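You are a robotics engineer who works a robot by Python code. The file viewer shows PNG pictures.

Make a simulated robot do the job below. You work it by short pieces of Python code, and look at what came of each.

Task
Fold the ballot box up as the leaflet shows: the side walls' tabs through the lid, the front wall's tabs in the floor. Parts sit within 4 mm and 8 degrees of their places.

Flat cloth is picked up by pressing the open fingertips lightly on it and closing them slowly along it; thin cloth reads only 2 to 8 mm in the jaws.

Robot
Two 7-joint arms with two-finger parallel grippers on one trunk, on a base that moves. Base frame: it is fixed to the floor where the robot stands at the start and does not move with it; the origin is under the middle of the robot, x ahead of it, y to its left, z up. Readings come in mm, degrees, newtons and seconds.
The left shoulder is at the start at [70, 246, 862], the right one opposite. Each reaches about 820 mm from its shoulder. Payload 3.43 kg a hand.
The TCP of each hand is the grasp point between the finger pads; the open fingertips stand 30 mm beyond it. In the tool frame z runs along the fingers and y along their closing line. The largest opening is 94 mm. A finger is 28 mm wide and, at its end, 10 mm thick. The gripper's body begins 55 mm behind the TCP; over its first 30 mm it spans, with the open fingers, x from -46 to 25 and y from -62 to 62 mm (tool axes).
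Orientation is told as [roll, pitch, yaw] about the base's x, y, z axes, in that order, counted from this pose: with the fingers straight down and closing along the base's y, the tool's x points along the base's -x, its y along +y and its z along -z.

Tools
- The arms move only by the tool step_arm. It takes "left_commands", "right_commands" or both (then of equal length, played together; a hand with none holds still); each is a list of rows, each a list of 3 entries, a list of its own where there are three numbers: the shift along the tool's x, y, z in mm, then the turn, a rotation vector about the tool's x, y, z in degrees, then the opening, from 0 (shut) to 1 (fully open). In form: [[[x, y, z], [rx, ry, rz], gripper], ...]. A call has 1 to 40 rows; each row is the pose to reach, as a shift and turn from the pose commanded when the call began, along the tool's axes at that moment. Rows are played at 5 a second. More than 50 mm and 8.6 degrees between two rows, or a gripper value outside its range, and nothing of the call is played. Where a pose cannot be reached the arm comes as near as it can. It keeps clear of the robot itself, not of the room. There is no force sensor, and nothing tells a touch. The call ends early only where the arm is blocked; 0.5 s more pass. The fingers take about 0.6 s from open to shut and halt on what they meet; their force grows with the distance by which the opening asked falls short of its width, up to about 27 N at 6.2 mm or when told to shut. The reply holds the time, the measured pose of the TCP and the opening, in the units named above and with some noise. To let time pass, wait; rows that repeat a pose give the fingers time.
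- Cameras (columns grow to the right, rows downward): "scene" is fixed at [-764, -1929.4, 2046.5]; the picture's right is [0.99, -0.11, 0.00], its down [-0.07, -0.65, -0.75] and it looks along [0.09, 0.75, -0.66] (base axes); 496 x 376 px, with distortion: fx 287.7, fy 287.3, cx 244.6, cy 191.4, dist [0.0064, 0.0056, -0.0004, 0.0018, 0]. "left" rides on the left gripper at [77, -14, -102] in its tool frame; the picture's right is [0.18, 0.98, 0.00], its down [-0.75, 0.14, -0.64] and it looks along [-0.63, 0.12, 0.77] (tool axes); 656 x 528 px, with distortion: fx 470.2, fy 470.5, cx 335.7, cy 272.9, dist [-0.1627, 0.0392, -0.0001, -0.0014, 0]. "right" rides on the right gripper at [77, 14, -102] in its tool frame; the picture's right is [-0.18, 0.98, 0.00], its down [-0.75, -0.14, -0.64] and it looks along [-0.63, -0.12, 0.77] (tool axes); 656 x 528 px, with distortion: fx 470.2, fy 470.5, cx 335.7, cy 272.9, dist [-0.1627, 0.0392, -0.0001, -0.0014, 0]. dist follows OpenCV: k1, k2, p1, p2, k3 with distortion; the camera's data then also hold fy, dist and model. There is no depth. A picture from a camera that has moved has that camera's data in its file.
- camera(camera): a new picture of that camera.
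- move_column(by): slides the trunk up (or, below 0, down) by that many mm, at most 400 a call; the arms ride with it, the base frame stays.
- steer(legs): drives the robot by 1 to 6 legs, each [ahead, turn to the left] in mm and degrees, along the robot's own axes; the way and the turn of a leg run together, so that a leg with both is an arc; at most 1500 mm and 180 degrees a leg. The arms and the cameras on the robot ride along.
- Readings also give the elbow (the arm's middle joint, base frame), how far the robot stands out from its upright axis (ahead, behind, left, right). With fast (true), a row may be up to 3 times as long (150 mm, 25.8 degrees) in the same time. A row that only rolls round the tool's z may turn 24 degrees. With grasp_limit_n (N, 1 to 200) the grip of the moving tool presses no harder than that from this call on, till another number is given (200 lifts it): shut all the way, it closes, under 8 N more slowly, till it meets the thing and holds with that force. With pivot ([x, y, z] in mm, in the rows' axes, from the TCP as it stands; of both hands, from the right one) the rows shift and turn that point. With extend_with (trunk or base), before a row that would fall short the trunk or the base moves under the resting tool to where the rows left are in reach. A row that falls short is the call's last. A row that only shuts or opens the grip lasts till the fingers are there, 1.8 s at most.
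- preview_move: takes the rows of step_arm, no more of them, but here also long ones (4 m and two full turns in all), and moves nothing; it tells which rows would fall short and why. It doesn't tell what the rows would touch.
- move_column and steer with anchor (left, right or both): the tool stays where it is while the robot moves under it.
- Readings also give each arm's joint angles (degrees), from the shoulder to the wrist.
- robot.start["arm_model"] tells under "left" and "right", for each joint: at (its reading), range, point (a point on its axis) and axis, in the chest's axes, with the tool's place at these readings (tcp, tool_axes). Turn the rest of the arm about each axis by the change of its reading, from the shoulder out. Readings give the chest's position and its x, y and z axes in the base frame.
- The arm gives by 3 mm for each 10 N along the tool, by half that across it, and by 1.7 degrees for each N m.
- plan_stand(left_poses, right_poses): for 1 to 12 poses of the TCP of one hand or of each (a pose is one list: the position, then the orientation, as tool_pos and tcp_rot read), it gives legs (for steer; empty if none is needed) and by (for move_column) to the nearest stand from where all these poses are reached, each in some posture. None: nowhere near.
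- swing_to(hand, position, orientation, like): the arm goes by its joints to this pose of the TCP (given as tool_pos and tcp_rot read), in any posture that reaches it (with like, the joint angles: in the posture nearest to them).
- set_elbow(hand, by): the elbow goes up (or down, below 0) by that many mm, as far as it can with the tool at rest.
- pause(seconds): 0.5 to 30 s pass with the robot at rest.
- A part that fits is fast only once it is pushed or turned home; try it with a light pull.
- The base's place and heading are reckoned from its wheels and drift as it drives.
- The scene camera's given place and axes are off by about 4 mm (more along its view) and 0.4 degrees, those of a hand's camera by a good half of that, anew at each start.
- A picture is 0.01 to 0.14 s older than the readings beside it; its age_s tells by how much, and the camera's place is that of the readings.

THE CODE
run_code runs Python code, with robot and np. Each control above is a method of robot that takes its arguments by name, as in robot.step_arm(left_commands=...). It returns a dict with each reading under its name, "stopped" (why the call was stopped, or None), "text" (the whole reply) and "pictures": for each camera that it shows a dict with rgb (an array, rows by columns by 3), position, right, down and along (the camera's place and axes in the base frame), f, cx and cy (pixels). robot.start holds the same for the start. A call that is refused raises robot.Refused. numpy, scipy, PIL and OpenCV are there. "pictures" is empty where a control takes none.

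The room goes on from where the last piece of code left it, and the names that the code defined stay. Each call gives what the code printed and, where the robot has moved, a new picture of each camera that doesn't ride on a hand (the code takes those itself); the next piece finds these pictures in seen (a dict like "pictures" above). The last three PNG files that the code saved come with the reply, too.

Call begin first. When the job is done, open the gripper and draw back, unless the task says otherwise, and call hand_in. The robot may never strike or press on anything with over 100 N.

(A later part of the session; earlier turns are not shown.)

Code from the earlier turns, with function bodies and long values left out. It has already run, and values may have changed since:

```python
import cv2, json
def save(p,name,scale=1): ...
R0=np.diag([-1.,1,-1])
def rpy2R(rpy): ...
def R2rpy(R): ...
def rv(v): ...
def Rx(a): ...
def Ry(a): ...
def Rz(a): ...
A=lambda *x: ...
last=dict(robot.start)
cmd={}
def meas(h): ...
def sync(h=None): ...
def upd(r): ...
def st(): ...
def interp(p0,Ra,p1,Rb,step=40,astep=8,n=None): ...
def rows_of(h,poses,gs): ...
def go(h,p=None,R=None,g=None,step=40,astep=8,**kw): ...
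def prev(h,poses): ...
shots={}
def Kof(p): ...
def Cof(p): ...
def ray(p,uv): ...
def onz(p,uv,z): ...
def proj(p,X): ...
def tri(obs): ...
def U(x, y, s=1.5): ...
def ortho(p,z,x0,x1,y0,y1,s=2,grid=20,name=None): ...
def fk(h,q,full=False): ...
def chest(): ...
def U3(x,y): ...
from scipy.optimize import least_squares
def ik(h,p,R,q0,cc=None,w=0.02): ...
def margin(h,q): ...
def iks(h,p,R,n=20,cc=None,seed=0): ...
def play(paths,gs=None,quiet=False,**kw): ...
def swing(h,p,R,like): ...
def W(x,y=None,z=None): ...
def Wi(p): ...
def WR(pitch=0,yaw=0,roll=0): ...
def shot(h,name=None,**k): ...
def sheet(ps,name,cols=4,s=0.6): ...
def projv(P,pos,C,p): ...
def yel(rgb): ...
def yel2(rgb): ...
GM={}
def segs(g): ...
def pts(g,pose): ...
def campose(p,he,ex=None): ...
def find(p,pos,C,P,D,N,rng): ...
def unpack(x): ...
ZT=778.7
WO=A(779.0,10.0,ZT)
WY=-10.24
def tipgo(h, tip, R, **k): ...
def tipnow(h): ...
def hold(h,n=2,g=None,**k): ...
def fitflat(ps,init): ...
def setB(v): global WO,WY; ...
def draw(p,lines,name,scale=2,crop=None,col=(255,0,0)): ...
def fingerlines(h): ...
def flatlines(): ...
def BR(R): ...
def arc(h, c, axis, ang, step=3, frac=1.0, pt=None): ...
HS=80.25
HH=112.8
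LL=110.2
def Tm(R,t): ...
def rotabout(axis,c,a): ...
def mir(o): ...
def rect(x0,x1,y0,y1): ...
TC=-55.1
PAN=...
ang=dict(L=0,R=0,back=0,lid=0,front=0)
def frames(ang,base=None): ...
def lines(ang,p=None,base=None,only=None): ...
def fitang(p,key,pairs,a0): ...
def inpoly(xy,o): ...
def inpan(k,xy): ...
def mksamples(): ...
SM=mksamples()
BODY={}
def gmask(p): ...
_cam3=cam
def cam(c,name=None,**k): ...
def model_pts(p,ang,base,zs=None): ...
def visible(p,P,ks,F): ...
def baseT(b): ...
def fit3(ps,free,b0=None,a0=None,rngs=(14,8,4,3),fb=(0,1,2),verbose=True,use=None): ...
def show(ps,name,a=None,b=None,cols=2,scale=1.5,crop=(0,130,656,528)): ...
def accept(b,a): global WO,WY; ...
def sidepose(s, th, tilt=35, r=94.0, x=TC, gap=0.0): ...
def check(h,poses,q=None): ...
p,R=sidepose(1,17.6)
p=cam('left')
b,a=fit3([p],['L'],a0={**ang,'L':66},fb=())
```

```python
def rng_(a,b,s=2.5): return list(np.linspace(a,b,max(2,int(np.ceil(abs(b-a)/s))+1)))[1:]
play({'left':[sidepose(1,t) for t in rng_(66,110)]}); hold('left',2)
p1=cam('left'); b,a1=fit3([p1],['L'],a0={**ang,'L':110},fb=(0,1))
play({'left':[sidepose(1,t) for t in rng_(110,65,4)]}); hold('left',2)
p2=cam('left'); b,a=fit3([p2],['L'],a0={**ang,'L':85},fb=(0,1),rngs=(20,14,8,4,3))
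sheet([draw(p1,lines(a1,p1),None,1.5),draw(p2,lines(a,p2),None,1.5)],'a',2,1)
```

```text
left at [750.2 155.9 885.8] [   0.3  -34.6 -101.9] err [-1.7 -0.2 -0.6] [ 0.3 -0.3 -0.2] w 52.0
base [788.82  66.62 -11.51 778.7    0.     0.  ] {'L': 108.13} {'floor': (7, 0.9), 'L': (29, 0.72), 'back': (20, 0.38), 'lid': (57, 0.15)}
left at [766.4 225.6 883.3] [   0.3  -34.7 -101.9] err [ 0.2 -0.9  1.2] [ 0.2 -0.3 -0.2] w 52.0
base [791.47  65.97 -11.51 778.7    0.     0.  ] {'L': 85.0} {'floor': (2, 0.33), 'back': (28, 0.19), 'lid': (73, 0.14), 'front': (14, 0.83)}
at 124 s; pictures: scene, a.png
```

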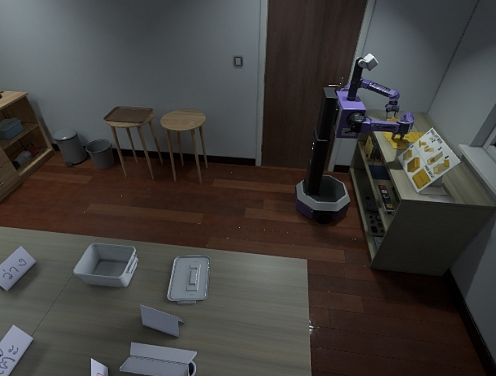

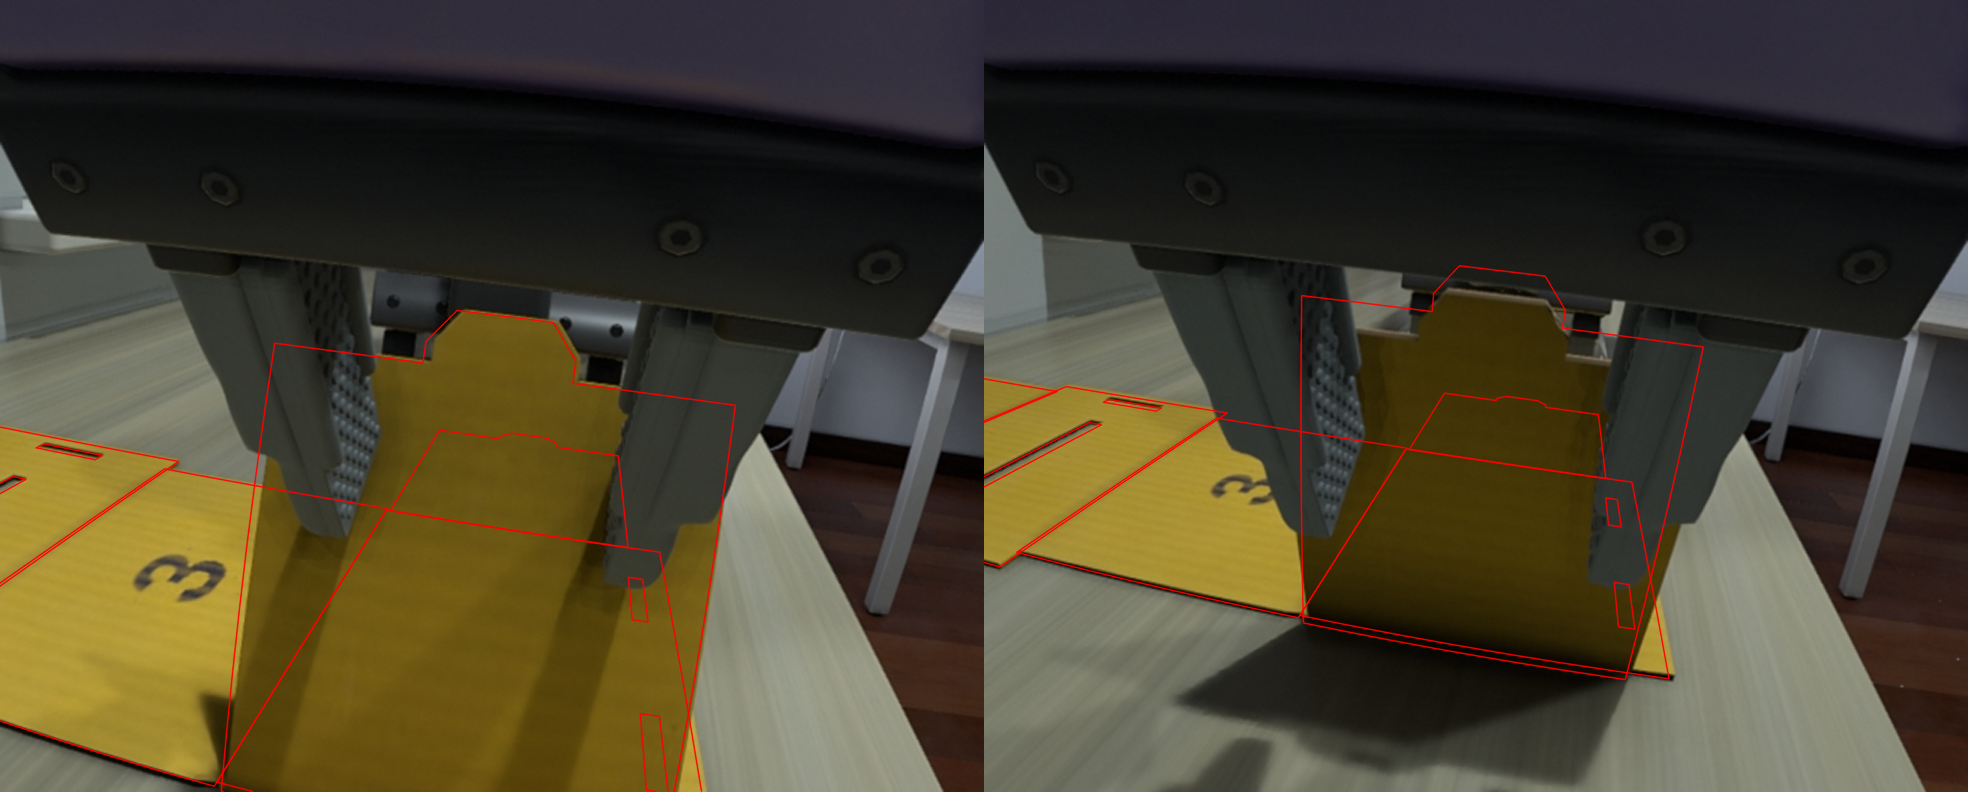

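```python
for a0 in (70,75): b,a=fit3([p2],['L'],a0={**ang,'L':a0},fb=(0,1))
play({'left':[sidepose(1,t) for t in rng_(65,45,5)]},quiet=True)
tipgo('left',(-100,200,170),WR(-10,-45),g=1.0,quiet=True)
tipgo('left',(-170,150,130),WR(-20,-10),quiet=True); hold('left')
p=cam('left'); b,a=fit3([p],['L'],a0=a); show([p],'a',a,b,scale=2); st()
```

```text
base [791.45  65.97 -11.51 778.7    0.     0.  ] {'L': 69.86} {'floor': (2, 0.33), 'L': (2, 0.78), 'back': (28, 0.18), 'lid': (73, 0.15), 'front': (14, 0.83)}
base [791.42  65.97 -11.51 778.7    0.     0.  ] {'L': 62.57} {'floor': (3, 0.37), 'L': (5, 0.41), 'back': (28, 0.19), 'lid': (75, 0.15), 'front': (14, 0.83)}
!! ['left hand out of reach, approached as far as the arm can: row 5 (row 5: joint 4 at its end (1 is at the shoulder); short by 4.0 mm and 1.0 degrees)']
base [789.6   67.18 -11.54 778.7    0.     0.  ] {'L': 62.57} {'floor': (72, 0.1), 'back': (9, 0.26), 'lid': (93, 0.34)}
left [645.9 253.8 937.7] [  0.4 -19.7 -22.9] w 93.5 J [141.1, 80.4, 52.1, 143.8, -62.1, -94.6, 78.6] elb [455.0, 588.0, 1098.4]
right [735.1  26.6 815.1] [ -0.3 -11.9  78.5] w 56.0 J [94.0, 16.0, 76.1, 84.2, -57.8, -78.7, -1.2] elb [522.4, -266.6, 1069.6]
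t 129.3 base [227.9, 93.7, -10.9] chest [228.0, 93.2, 1055.9] stopped None
at 129 s; pictures: scene, a.png
```

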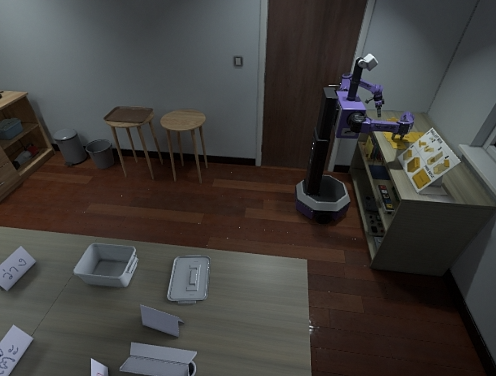

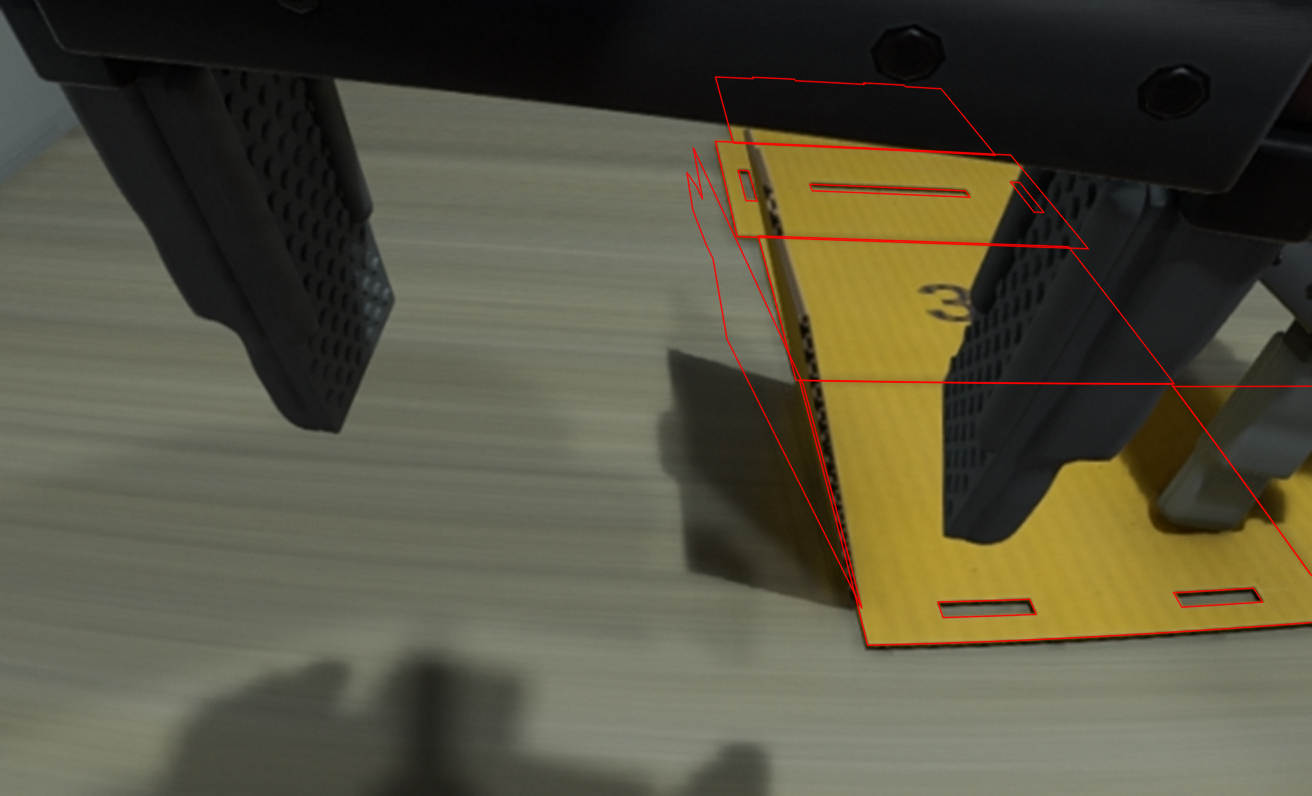

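```python
fitang(p,'L',[((-108.4,191.7,1.5),U(806,316+260,2))],70)
ang['L']=70
tipgo('left',(-90,200,170),WR(-10,-45),quiet=True)
go('left',*sidepose(1,45),g=0.55,quiet=True)
def hold_on(h,s,x=-45,y=62):
    R=BR(Rx(-s*12)@Rz(-s*90)@R0); z={'right':4.5,'left':5.0}[h]
    tipgo(h,(x,s*y,100),R,g=0.6,quiet=True); tipgo(h,(x,s*y,14),R,step=25,quiet=True); tipgo(h,(x,s*y,z),R,step=4,quiet=True)
def hold_off(h,dz=110):
    go(h,cmd[h][0]+A(0,0,15),step=8,quiet=True); go(h,cmd[h][0]+A(0,0,dz-15),quiet=True)
def lookfront(h,tip,R):
    tipgo(h,tip,R,g=1.0,quiet=True); hold(h,2); return cam(h)
VR=((-90,-10,170),WR(-5,25))
hold_off('right'); p1=lookfront('right',*VR); b,a1=fit3([p1],['L'],fb=(0,1,2,3))
hold_on('right',-1)
play({'left':[sidepose(1,t) for t in rng_(45,110,3)]},quiet=True); upd(robot.pause(seconds=12))
play({'left':[sidepose(1,t) for t in rng_(110,45,4)]},quiet=True)
hold_off('right'); p2=lookfront('right',*VR); b2,a2=fit3([p2],['L'],fb=(0,1,2,3),a0=a1,rngs=(20,14,8,4,3))
sheet([draw(p1,lines(a1,p1,baseT(b)),None,1.5),draw(p2,lines(a2,p2,baseT(b2)),None,1.5)],'a',2,1); st()
```

```text
L [73.7] [0.2 0.9]
base [788.28  66.9  -11.56 778.85   0.     0.  ] {'L': 72.53} {'floor': (30, 0.09), 'L': (56, 0.2), 'R': (48, 0.17), 'back': (37, 0.09), 'lid': (90, 0.12)}
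base [789.53  67.01 -11.41 780.17   0.     0.  ] {'L': 84.86} {'floor': (31, 0.09), 'L': (63, 0.17), 'R': (48, 0.08), 'back': (36, 0.09), 'lid': (90, 0.13)}
left [772.7 255.7 859.6] [-1.000e-01 -3.500e+01 -1.015e+02] w 51.5 J [106.9, 67.4, 62.9, 98.1, -29.6, -75.8, -52.2] elb [524.0, 545.6, 1082.8]
right [697.3  77.  977.6] [-0.1 -5.1 13.5] w 94.1 J [126.1, 3.3, 68.1, 84.5, -29.2, -88.3, 72.2] elb [488.8, -198.2, 1219.4]
t 169.7 base [227.9, 93.7, -10.9] chest [228.6, 92.5, 1056.7] stopped None
at 170 s; pictures: scene, a.png
```

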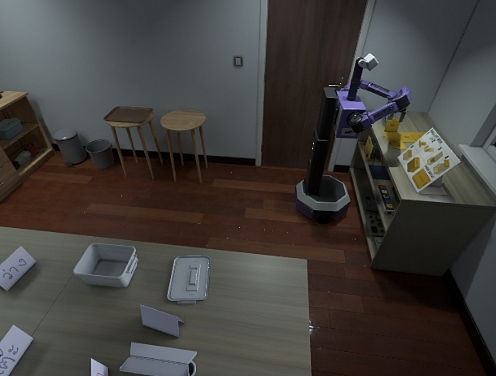

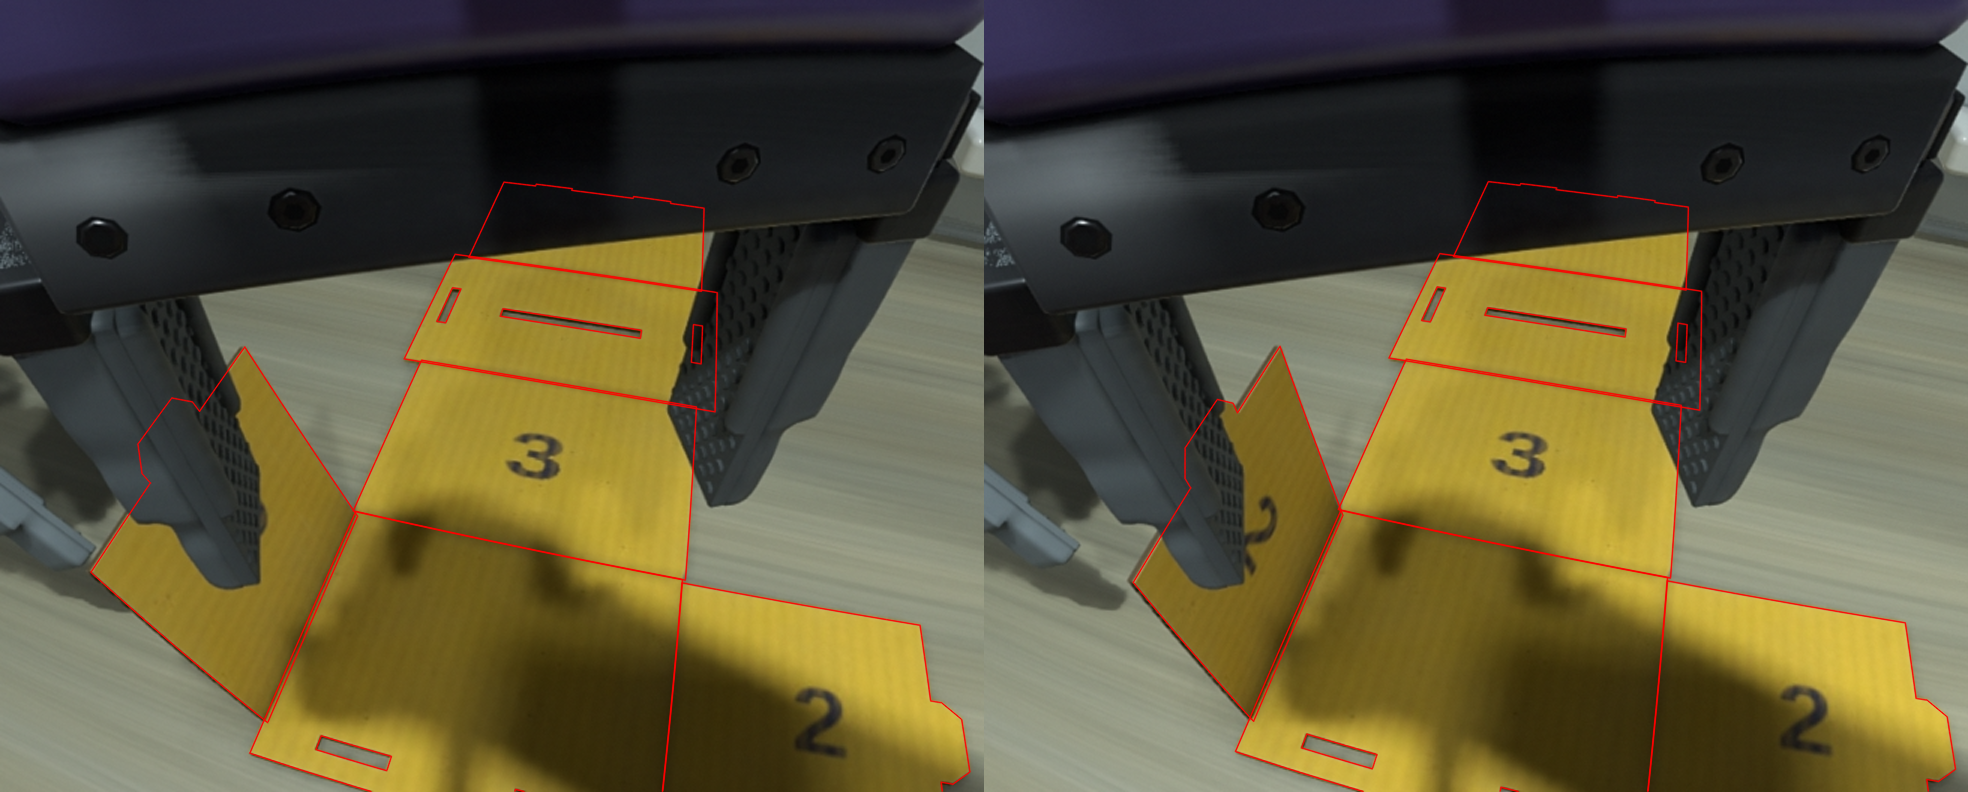

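```python
a=a2
for dt in (5,10,20,30):
    upd(robot.pause(seconds=dt)); p=cam('right'); b,a=fit3([p],['L'],fb=(0,1,2,3),a0=a); print(last['t'])
```

```text
base [789.52  67.04 -11.42 780.21   0.     0.  ] {'L': 84.85} {'floor': (31, 0.1), 'L': (63, 0.14), 'R': (48, 0.1), 'back': (36, 0.08), 'lid': (90, 0.13)}
174.7
base [789.52  67.05 -11.42 780.22   0.     0.  ] {'L': 84.86} {'floor': (31, 0.1), 'L': (63, 0.14), 'R': (48, 0.09), 'back': (36, 0.09), 'lid': (90, 0.14)}
184.7
base [789.51  67.05 -11.42 780.23   0.     0.  ] {'L': 84.86} {'floor': (31, 0.1), 'L': (63, 0.14), 'R': (48, 0.09), 'back': (36, 0.09), 'lid': (90, 0.14)}
204.7
base [789.52  67.05 -11.42 780.22   0.     0.  ] {'L': 84.85} {'floor': (31, 0.1), 'L': (63, 0.11), 'R': (48, 0.1), 'back': (36, 0.1), 'lid': (90, 0.13)}
234.7
at 235 s; pictures: scene
```

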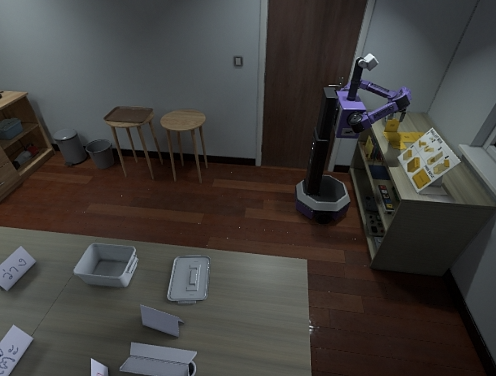

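```python
def acceptxy(b,a):
    global WO,WY
    WO=A(b[0],b[1],ZT); WY=float(b[2]); ang.update(a)
acceptxy(b,a)
log=[]
def actual(h,s):
    p,R=meas(h); c=Wi(p+R@A(-14,0,31)); y=s*c[1]-HS; z=c[2]-1.5
    return np.degrees(np.arctan2(z,y))+np.degrees(1.5/np.hypot(y,z))
VR=((-90,10,180),WR(-5,35))
def setL(th,t):
    hold_on('right',-1)
    play({'left':[sidepose(1,x) for x in rng_(45,th-6,4)+rng_(th-6,th,1.5)]},quiet=True); upd(robot.pause(seconds=t)); act=actual('left',1)
    play({'left':[sidepose(1,x) for x in rng_(th,45,4)]},quiet=True)
    hold_off('right',150); p=lookfront('right',*VR); b,a=fit3([p],['L'],fb=(0,1,2,3,4,5),a0={**ang,'L':min(th-25,90)},rngs=(20,14,8,4,3))
    acceptxy(b,a); log.append((th,t,act,a['L'])); print(np.round(log[-1],2)); return p,b,a
p,b,a=setL(113,12); show([p],'a',a,b,scale=2)
```

```text
right at [732.9   8.6 816. ] [ -0.3 -11.9  78.5] err [ 1.  -0.5  3.5] [-0.2 -0.3 -0.1] w 55.6
base [ 7.9025e+02  6.5760e+01 -1.1530e+01  7.7854e+02 -2.5000e-01 -3.0000e-02] {'L': 88.15} {'floor': (30, 0.08), 'L': (72, 0.17), 'R': (26, 0.1), 'back': (55, 0.07), 'lid': (79, 0.1), 'front': (3, 0.11)}
[113.    12.   112.25  88.15]
at 265 s; pictures: scene, a.png
```

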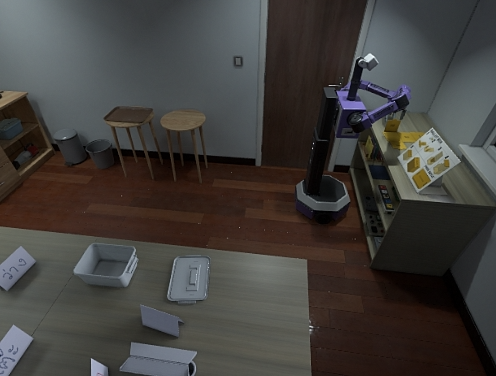

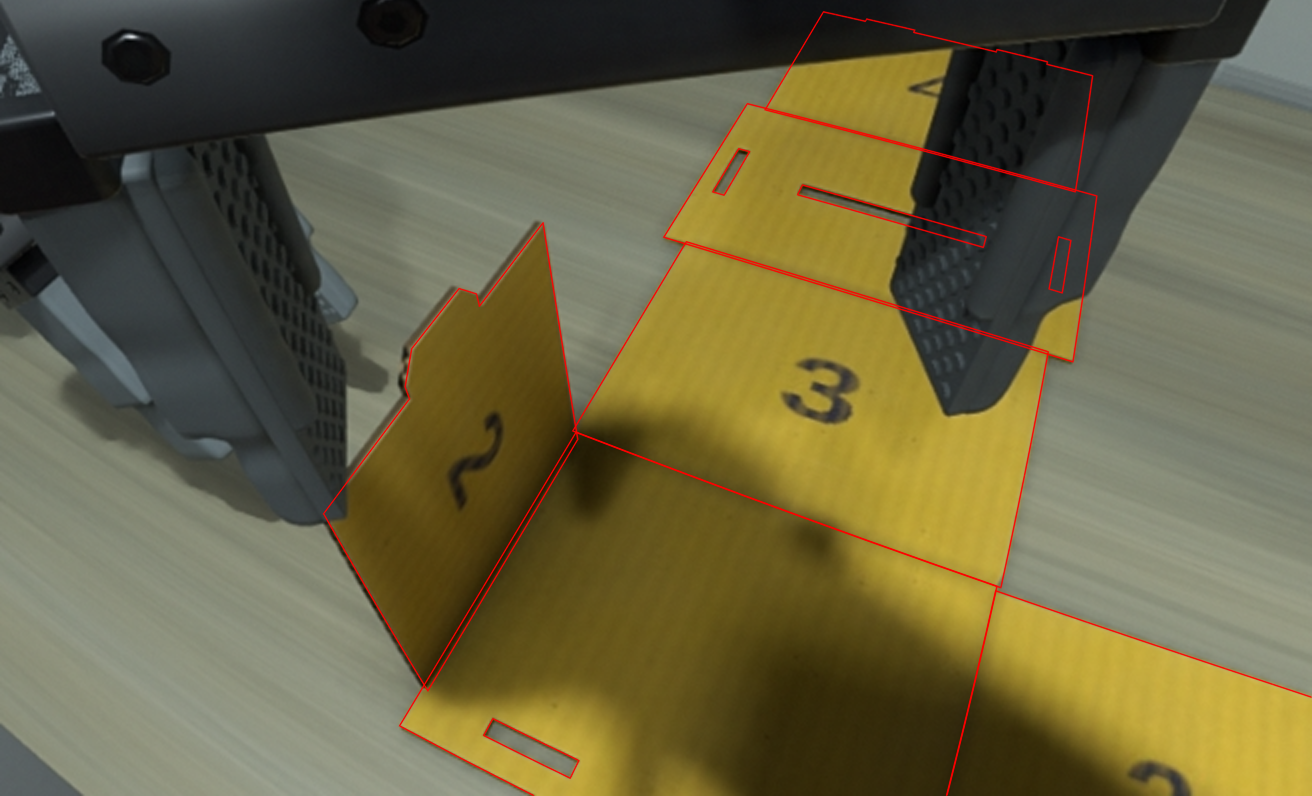

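```python
p,b,a=setL(114.5,12)
tipgo('right',(-80,-80,230),WR(-5,20),quiet=True); hold('right'); p2=cam('right'); b2,a2=fit3([p2],['L'],fb=(0,1,2,3,4,5))
tipgo('left',(-60,200,190),BR(Rx(-10)@Rz(-70)@R0),g=1.0,quiet=True); hold('left'); p3=cam('left'); b3,a3=fit3([p3],['L'],fb=(0,1,2,3,4,5))
sheet([draw(p2,lines(a2,p2,baseT(b2)),None,1.5),draw(p3,lines(a3,p3,baseT(b3)),None,1.5)],'a',2,1); st()
```

```text
right at [733.5   9.5 815.9] [ -0.2 -11.9  78.4] err [1.  1.6 3.4] [-0.1 -0.2 -0.1] w 55.8
base [ 7.8916e+02  6.5640e+01 -1.1370e+01  7.7919e+02 -1.7000e-01  5.0000e-02] {'L': 90.12} {'floor': (29, 0.09), 'L': (74, 0.18), 'R': (27, 0.07), 'back': (55, 0.08), 'lid': (81, 0.12), 'front': (4, 0.08)}
[114.5   12.   114.51  90.12]
right at [ 690.     4.  1037.2] [-0.2 -5.2  8.6] err [-2.4  1.4 -1.4] [-0.2 -0.2 -0. ] w 94.1
base [ 7.8933e+02  6.6390e+01 -1.1540e+01  7.7812e+02 -1.1000e-01  0.0000e+00] {'L': 89.93} {'floor': (13, 0.13), 'L': (40, 0.08), 'R': (48, 0.09), 'back': (38, 0.08), 'lid': (152, 0.1), 'front': (32, 0.07)}
base [ 7.8907e+02  6.8860e+01 -1.1680e+01  7.8062e+02  1.5000e-01  4.1000e-01] {'L': 89.57} {'floor': (11, 0.08), 'L': (22, 0.08), 'R': (17, 0.05), 'back': (56, 0.09), 'lid': (40, 0.12)}
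left [771.  279.  997.9] [ -3.3  -9.5 -81.3] w 94.2 J [133.3, 59.2, 57.5, 98.6, -27.0, -105.7, -3.3] elb [520.9, 527.2, 1160.8]
right [ 690.1    3.7 1037.2] [-0.1 -5.2  8.6] w 94.1 J [135.7, 14.0, 65.0, 89.3, -20.8, -94.3, 71.5] elb [447.8, -247.2, 1246.6]
t 297.8 base [227.9, 93.7, -10.9] chest [228.8, 92.3, 1051.5] stopped None
at 298 s; pictures: scene, a.png
```

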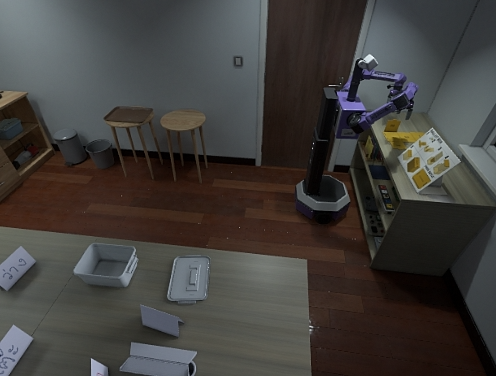

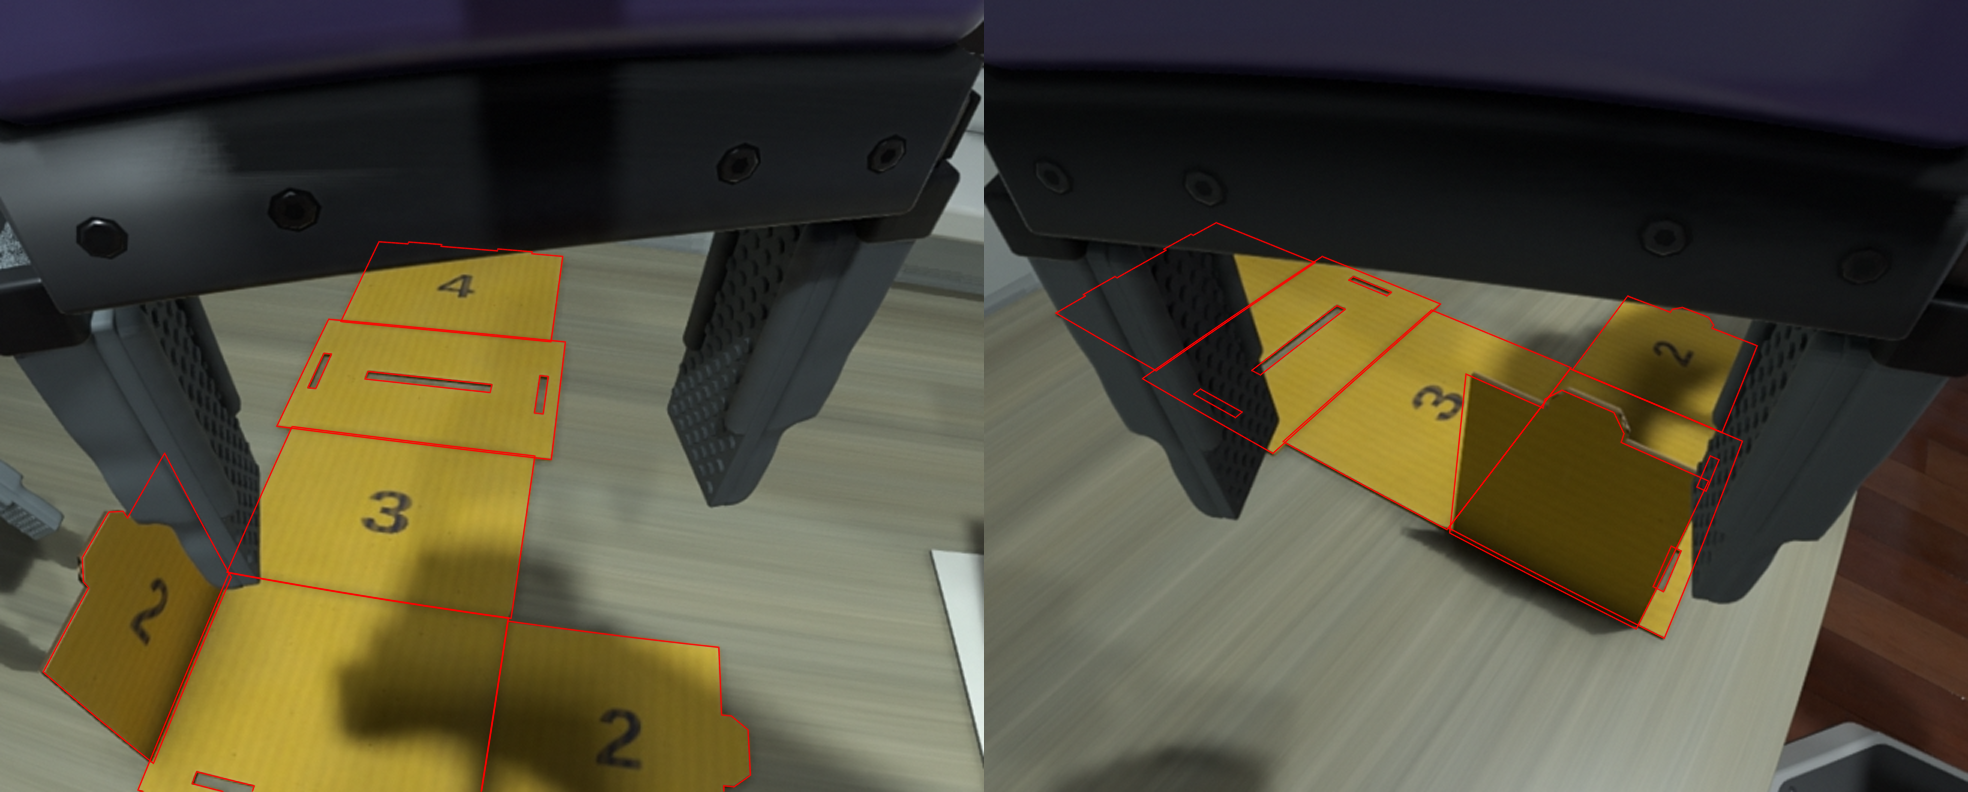

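```python
acceptxy(b2,{**ang,'L':89.9})
RlH=BR(Rx(-20)@Rz(-90)@R0)
check('left',[(W(70,30,7)-RlH@A(0,0,30),RlH)])
Rr=BR(Rx(-7)@Rz(90)@R0)
check('right',[(W(TC,-206,3)-Rr@A(0,0,30),Rr)])
tipgo('right',(TC,-170,170),Rr,g=0.55,quiet=True)
tipgo('right',(TC,-195,60),Rr,quiet=True); hold('right')
tipgo('left',(-80,140,200),BR(Rx(-25)@Rz(-90)@R0),quiet=True); hold('left')
cam('left','l',scale=2); cam('right','r'); st()
```

```text
[70. 40. 35.] [ 96.  26.  68.  63. -36. -77. -41.] err 0.0 mar 49 elb [ 631.  368. 1070.]
[ -55. -202.   33.] [107.  29.  61.  98. -54. -89.   1.] err 0.0 mar 46 elb [ 483. -327. 1116.]
left [ 741.7  233.4 1006. ] [  -0.2  -25.2 -101.6] w 94.2 J [128.4, 63.5, 64.3, 103.7, -22.5, -96.5, -25.1] elb [516.0, 539.9, 1140.2]
right [ 697.8 -109.1  867.9] [-0.1  7.  78.4] w 51.9 J [105.7, 30.1, 71.9, 97.3, -48.8, -102.3, 6.7] elb [480.6, -329.6, 1114.3]
t 303.9 base [227.9, 93.7, -10.9] chest [227.4, 92.4, 1053.0] stopped None
at 304 s; pictures: scene, l.png, r.png
```

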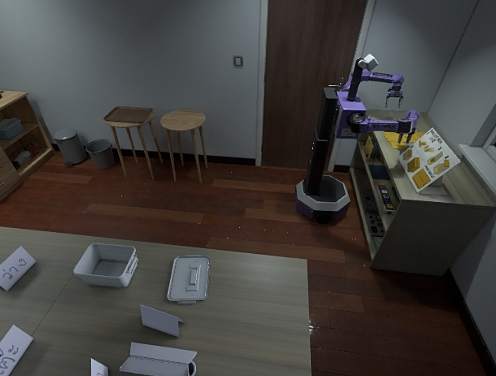

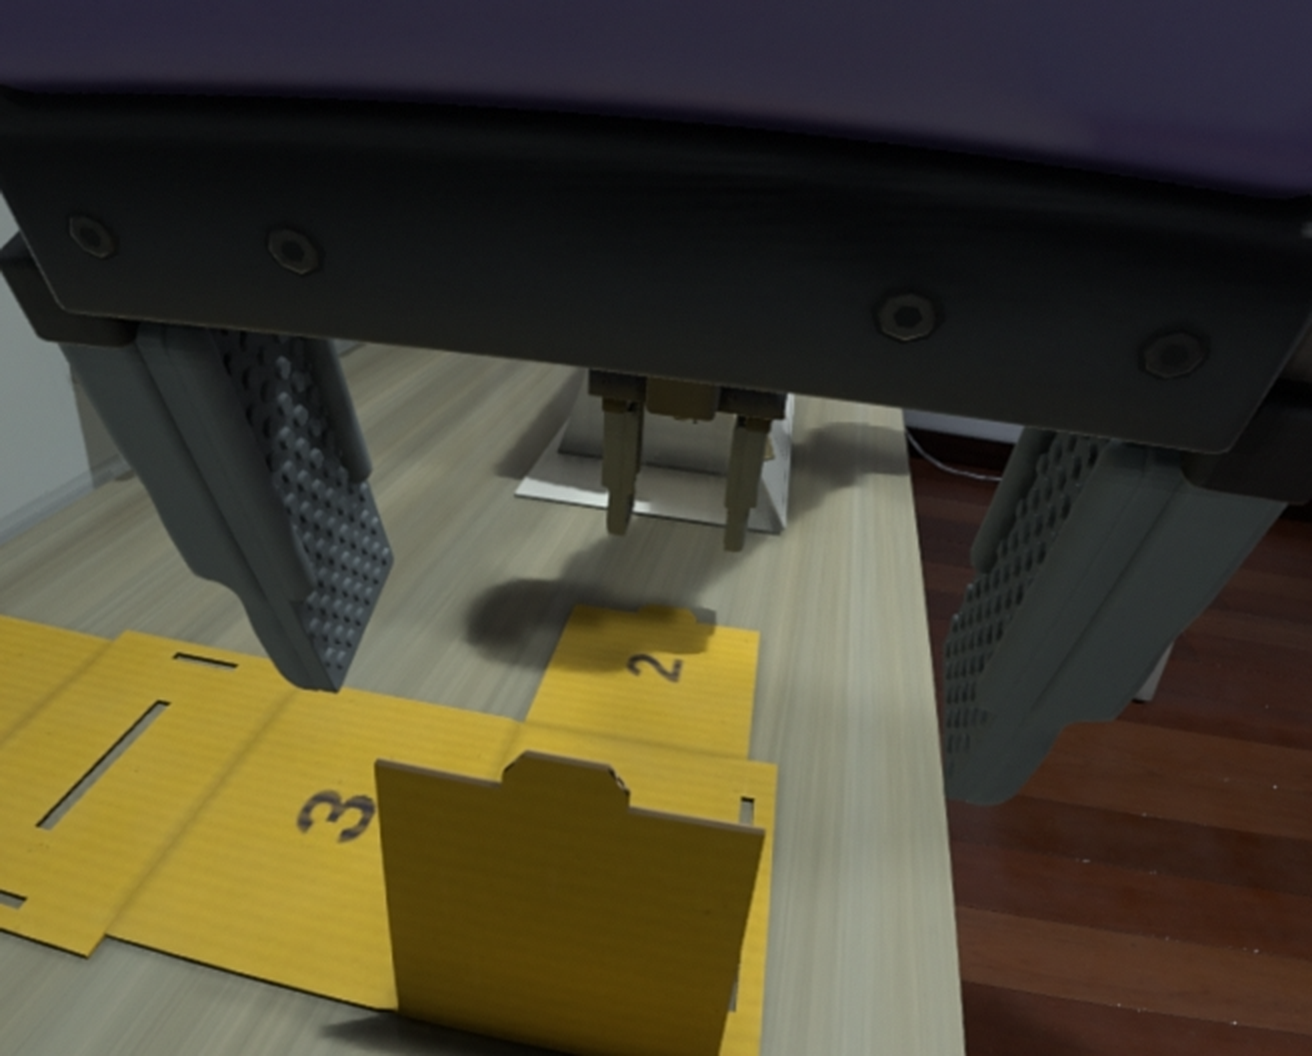

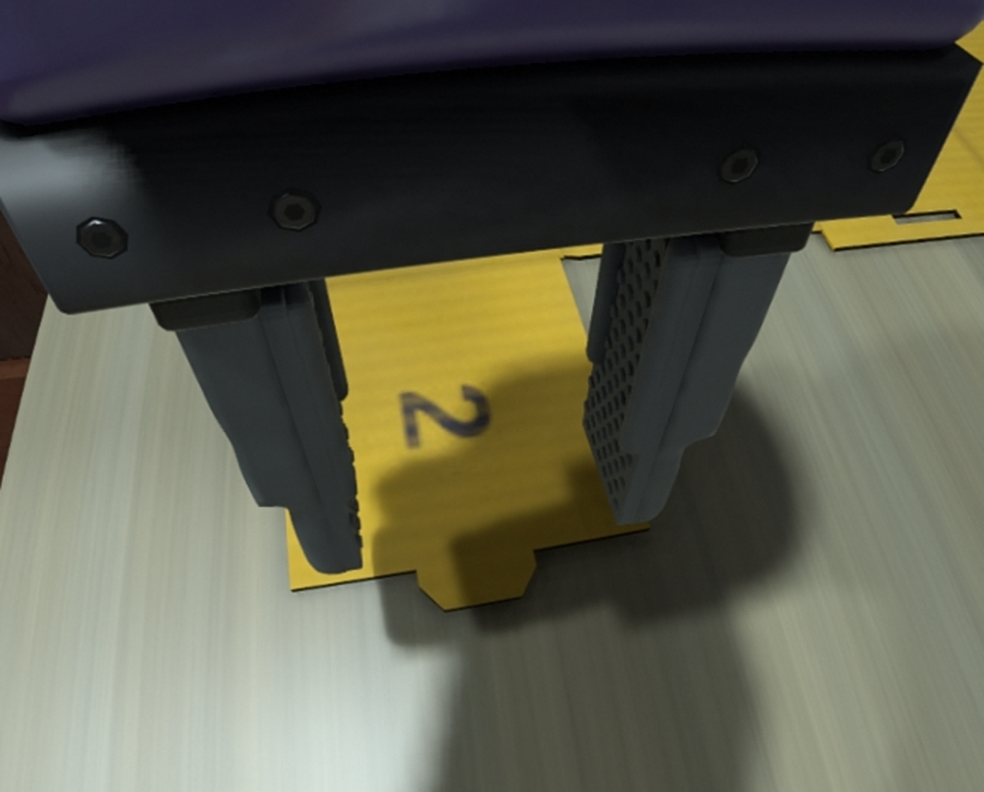

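```python
print(Wi(onz(shots['l'],U(783,531,2),ZT)),Wi(onz(shots['l'],U(516,494,2),ZT)))
tipgo('right',(-30,-150,100),WR(0,0),quiet=True)
tipgo('left',(-70,110,250),BR(Rx(-62)@Rz(-90)@R0),quiet=True); hold('left')
p=cam('left'); tp,tR=meas('right')
Ls=[[tp+tR@A(x,0,z) for z in (30,-250)] for x in range(-50,126,25)]+[[tp+tR@A(x,0,z) for x in (-50,125)] for z in range(0,-251,-50)]
draw(p,Ls,'a',3,(100,170,560,528)); st()
```

```text
[-120.15489762 -330.24237861    0.        ] [  71.74382074 -328.03597402    0.        ]
left [ 749.8  214.9 1042.4] [  -0.6  -62.1 -101.1] w 94.2 J [118.0, 71.2, 69.5, 99.4, 1.1, -82.3, -48.9] elb [500.4, 560.1, 1102.8]
right [729.4 -74.2 908.6] [ -0.1  -0.2 -11.5] w 51.9 J [120.1, 20.2, 58.9, 88.5, -34.9, -87.2, 82.1] elb [480.3, -285.0, 1182.2]
t 309.1 base [227.9, 93.7, -10.9] chest [227.9, 92.4, 1053.1] stopped None
at 309 s; pictures: scene, a.png
```

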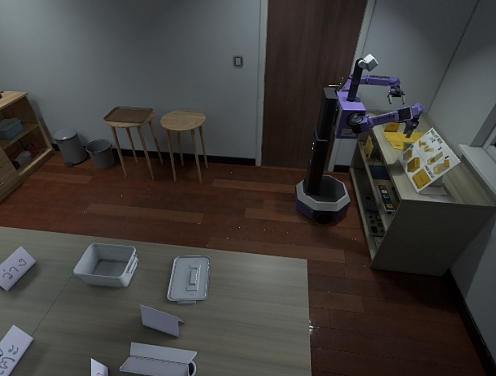

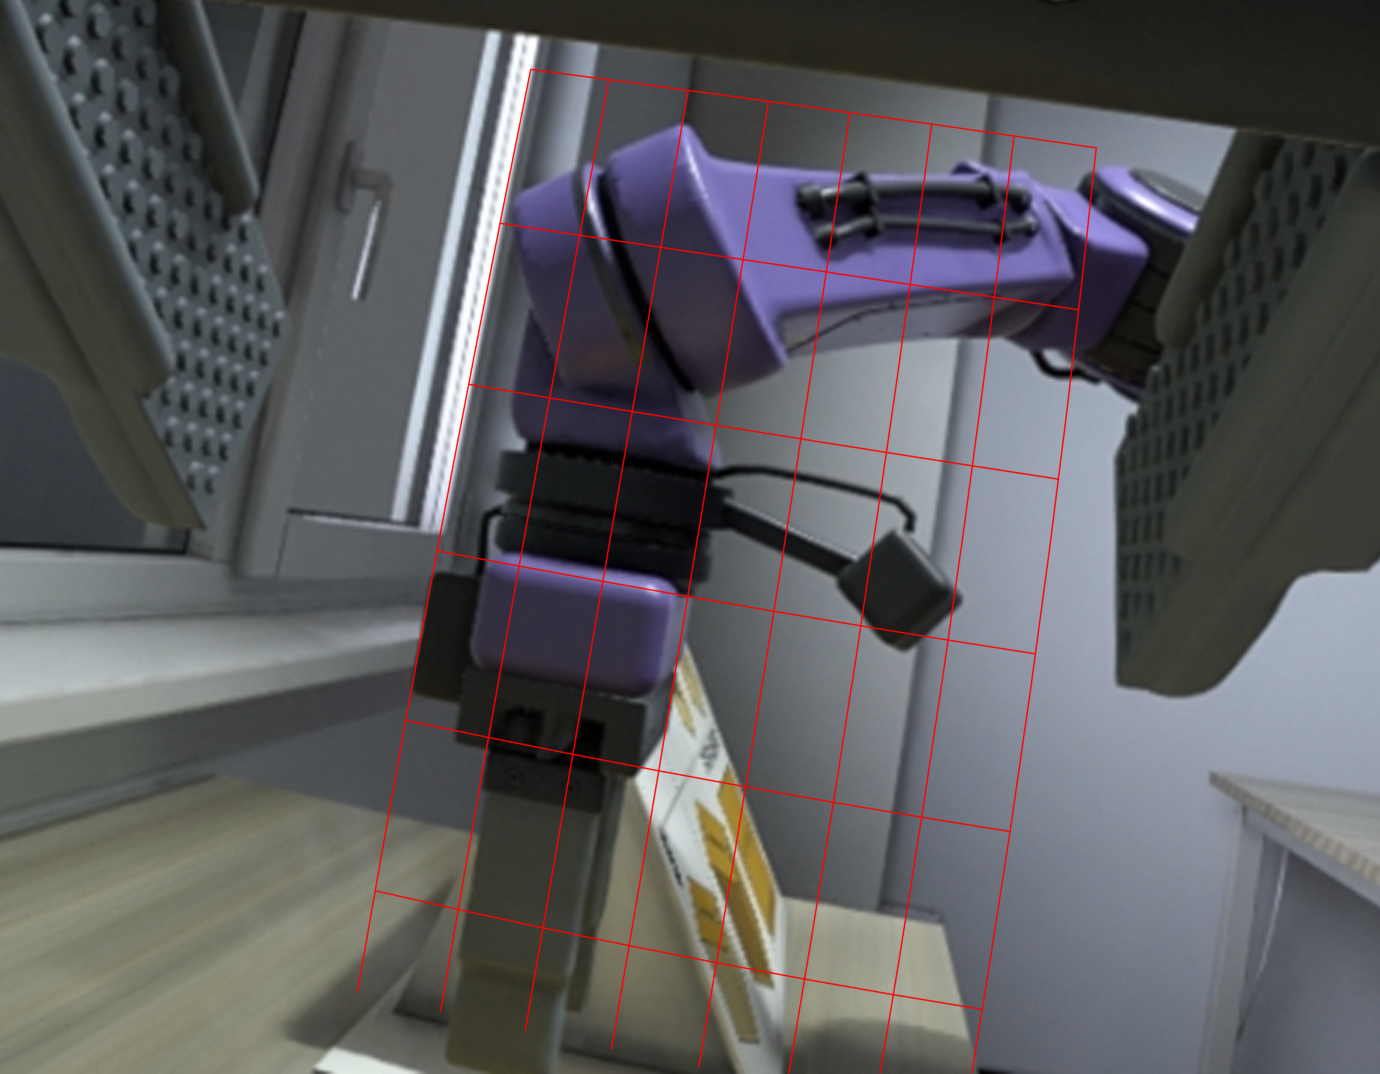

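```python
tipgo('left',(40,60,200),RlH,g=0.6,quiet=True)
Rr=BR(Rx(-4)@Rz(90)@R0)
tipgo('right',(TC,-185,80),Rr,g=0.55,quiet=True)
tipgo('left',(70,30,160),RlH,quiet=True)
tipgo('left',(70,30,20),RlH,step=25,quiet=True)
for z in (12,9,7): tipgo('left',(70,30,z),RlH,quiet=True); print(z,np.round(tipnow('left'),1))
tipgo('right',(TC,-207.5,14),Rr,step=25,quiet=True); hold('right')
p=cam('right'); b,a=fit3([p],[],use=['R','floor','back'],fb=(0,1)); 
draw(p,lines(a,p,baseT(b))+fingerlines('right'),'a',3,(120,200,560,528)); print(tipnow('right'),Wi(b[[0,1,3]]))
```

```text
12 [69.5 29.4 11.9]
9 [70.6 30.5  8.8]
7 [70.4 30.5  8.7]
base [791.82  67.12 -11.54 778.7    0.     0.  ] {} {'R': (14, 0.11)}
[ -55.3934397  -206.79852351   14.17750572] [2.29694845 1.21299249 0.        ]
at 320 s; pictures: scene, a.png
```

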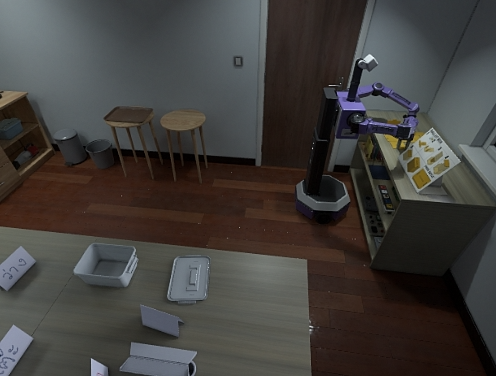

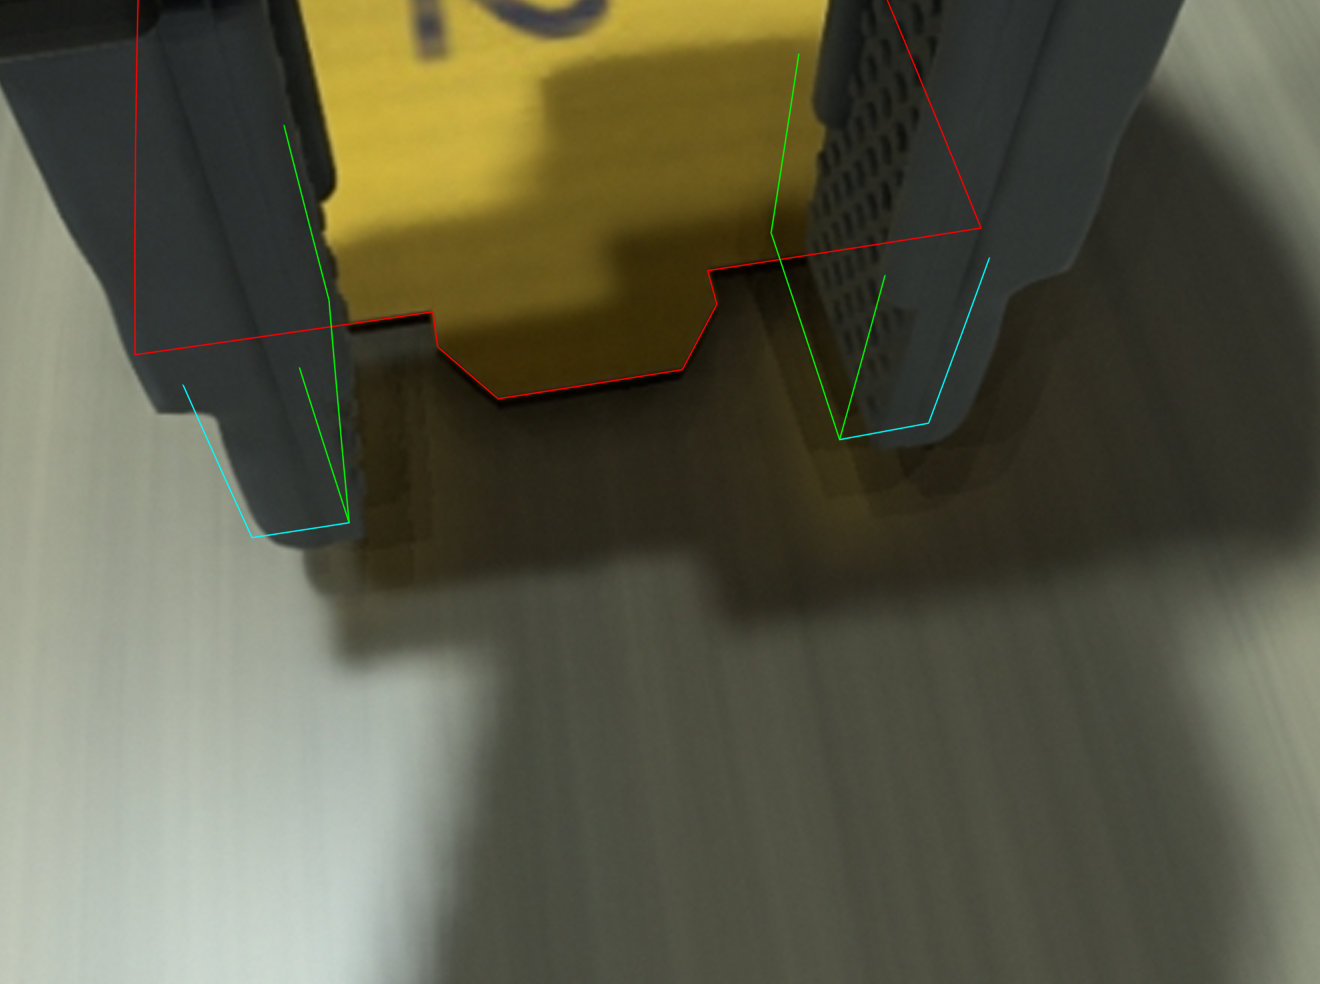

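```python
print(p['tR'].T@(p['position']-p['tp']))
tipgo('left',(70,30,6),RlH,quiet=True)
for z in [7,5,4,3,2,1]:
    tipgo('right',(TC,-206.5,z),Rr,quiet=True); print(z,np.round(tipnow('right'),2))
p=cam('right'); draw(p,lines(ang,p),'a',3,(120,200,560,528))
```

```text
[  80.57599355   12.74703278 -102.03795348]
7 [ -54.69 -205.74    7.58]
5 [ -53.81 -206.07    5.68]
4 [ -54.39 -207.21    3.68]
3 [ -55.08 -206.33    2.48]
2 [ -54.88 -205.78    2.38]
1 [ -54.99 -205.8     2.38]
at 324 s; pictures: scene, a.png
```

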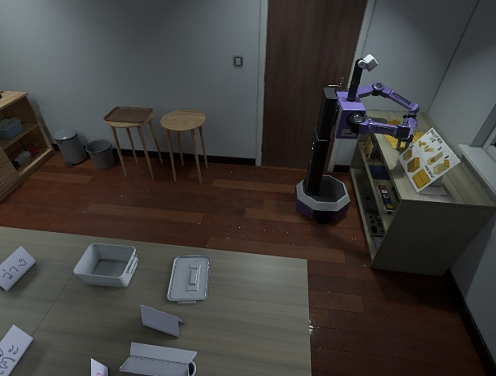

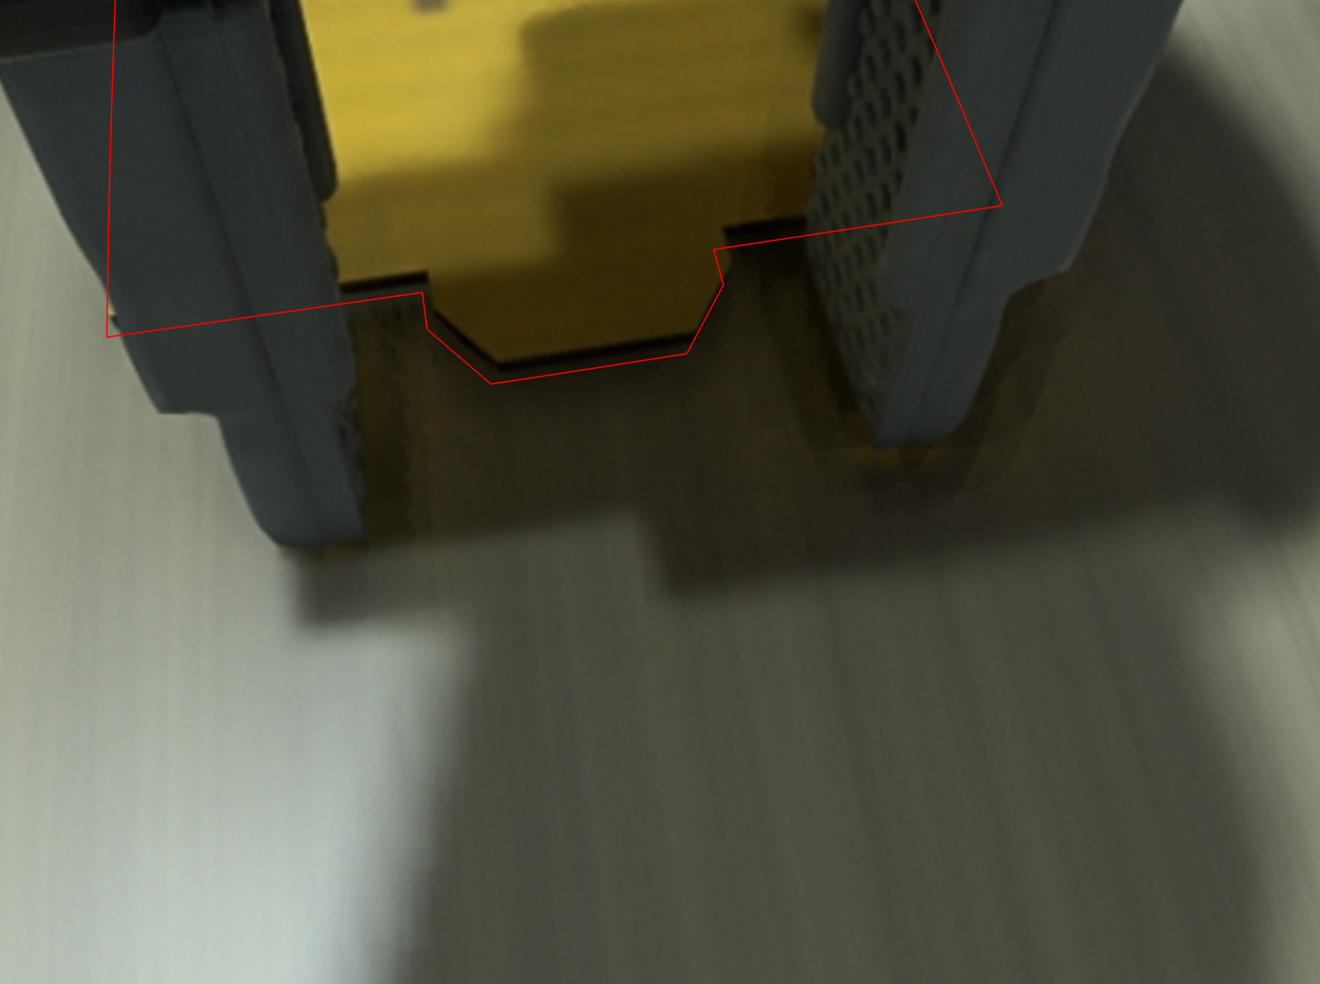

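```python
tipgo('right',(TC+0.5,-205,4),Rr,quiet=True); tipgo('right',(TC+0.5,-205,2),Rr,quiet=True); print(tipnow('right'))
hold('right',6,g=0.0,grasp_limit_n=10); print(tipnow('right'),last['right_grip_width'])
p1=cam('right')
play({'right':arc('right',(0,-HS,2.5),(-1,0,0),20,2)})
p2=cam('right'); sheet([p1,p2],'a',2,1.5)
```

```text
[ -55.05190423 -203.97304063    2.07750572]
[ -54.96952408 -204.02458073    1.86951722] 33.1
right at [ 698.9 -103.8  851.7] [-0.4 24.3 78.5] err [0.2 0.6 0.9] [-0.4 -0.3  0.2] w 33.1
at 331 s; pictures: scene, a.png
```

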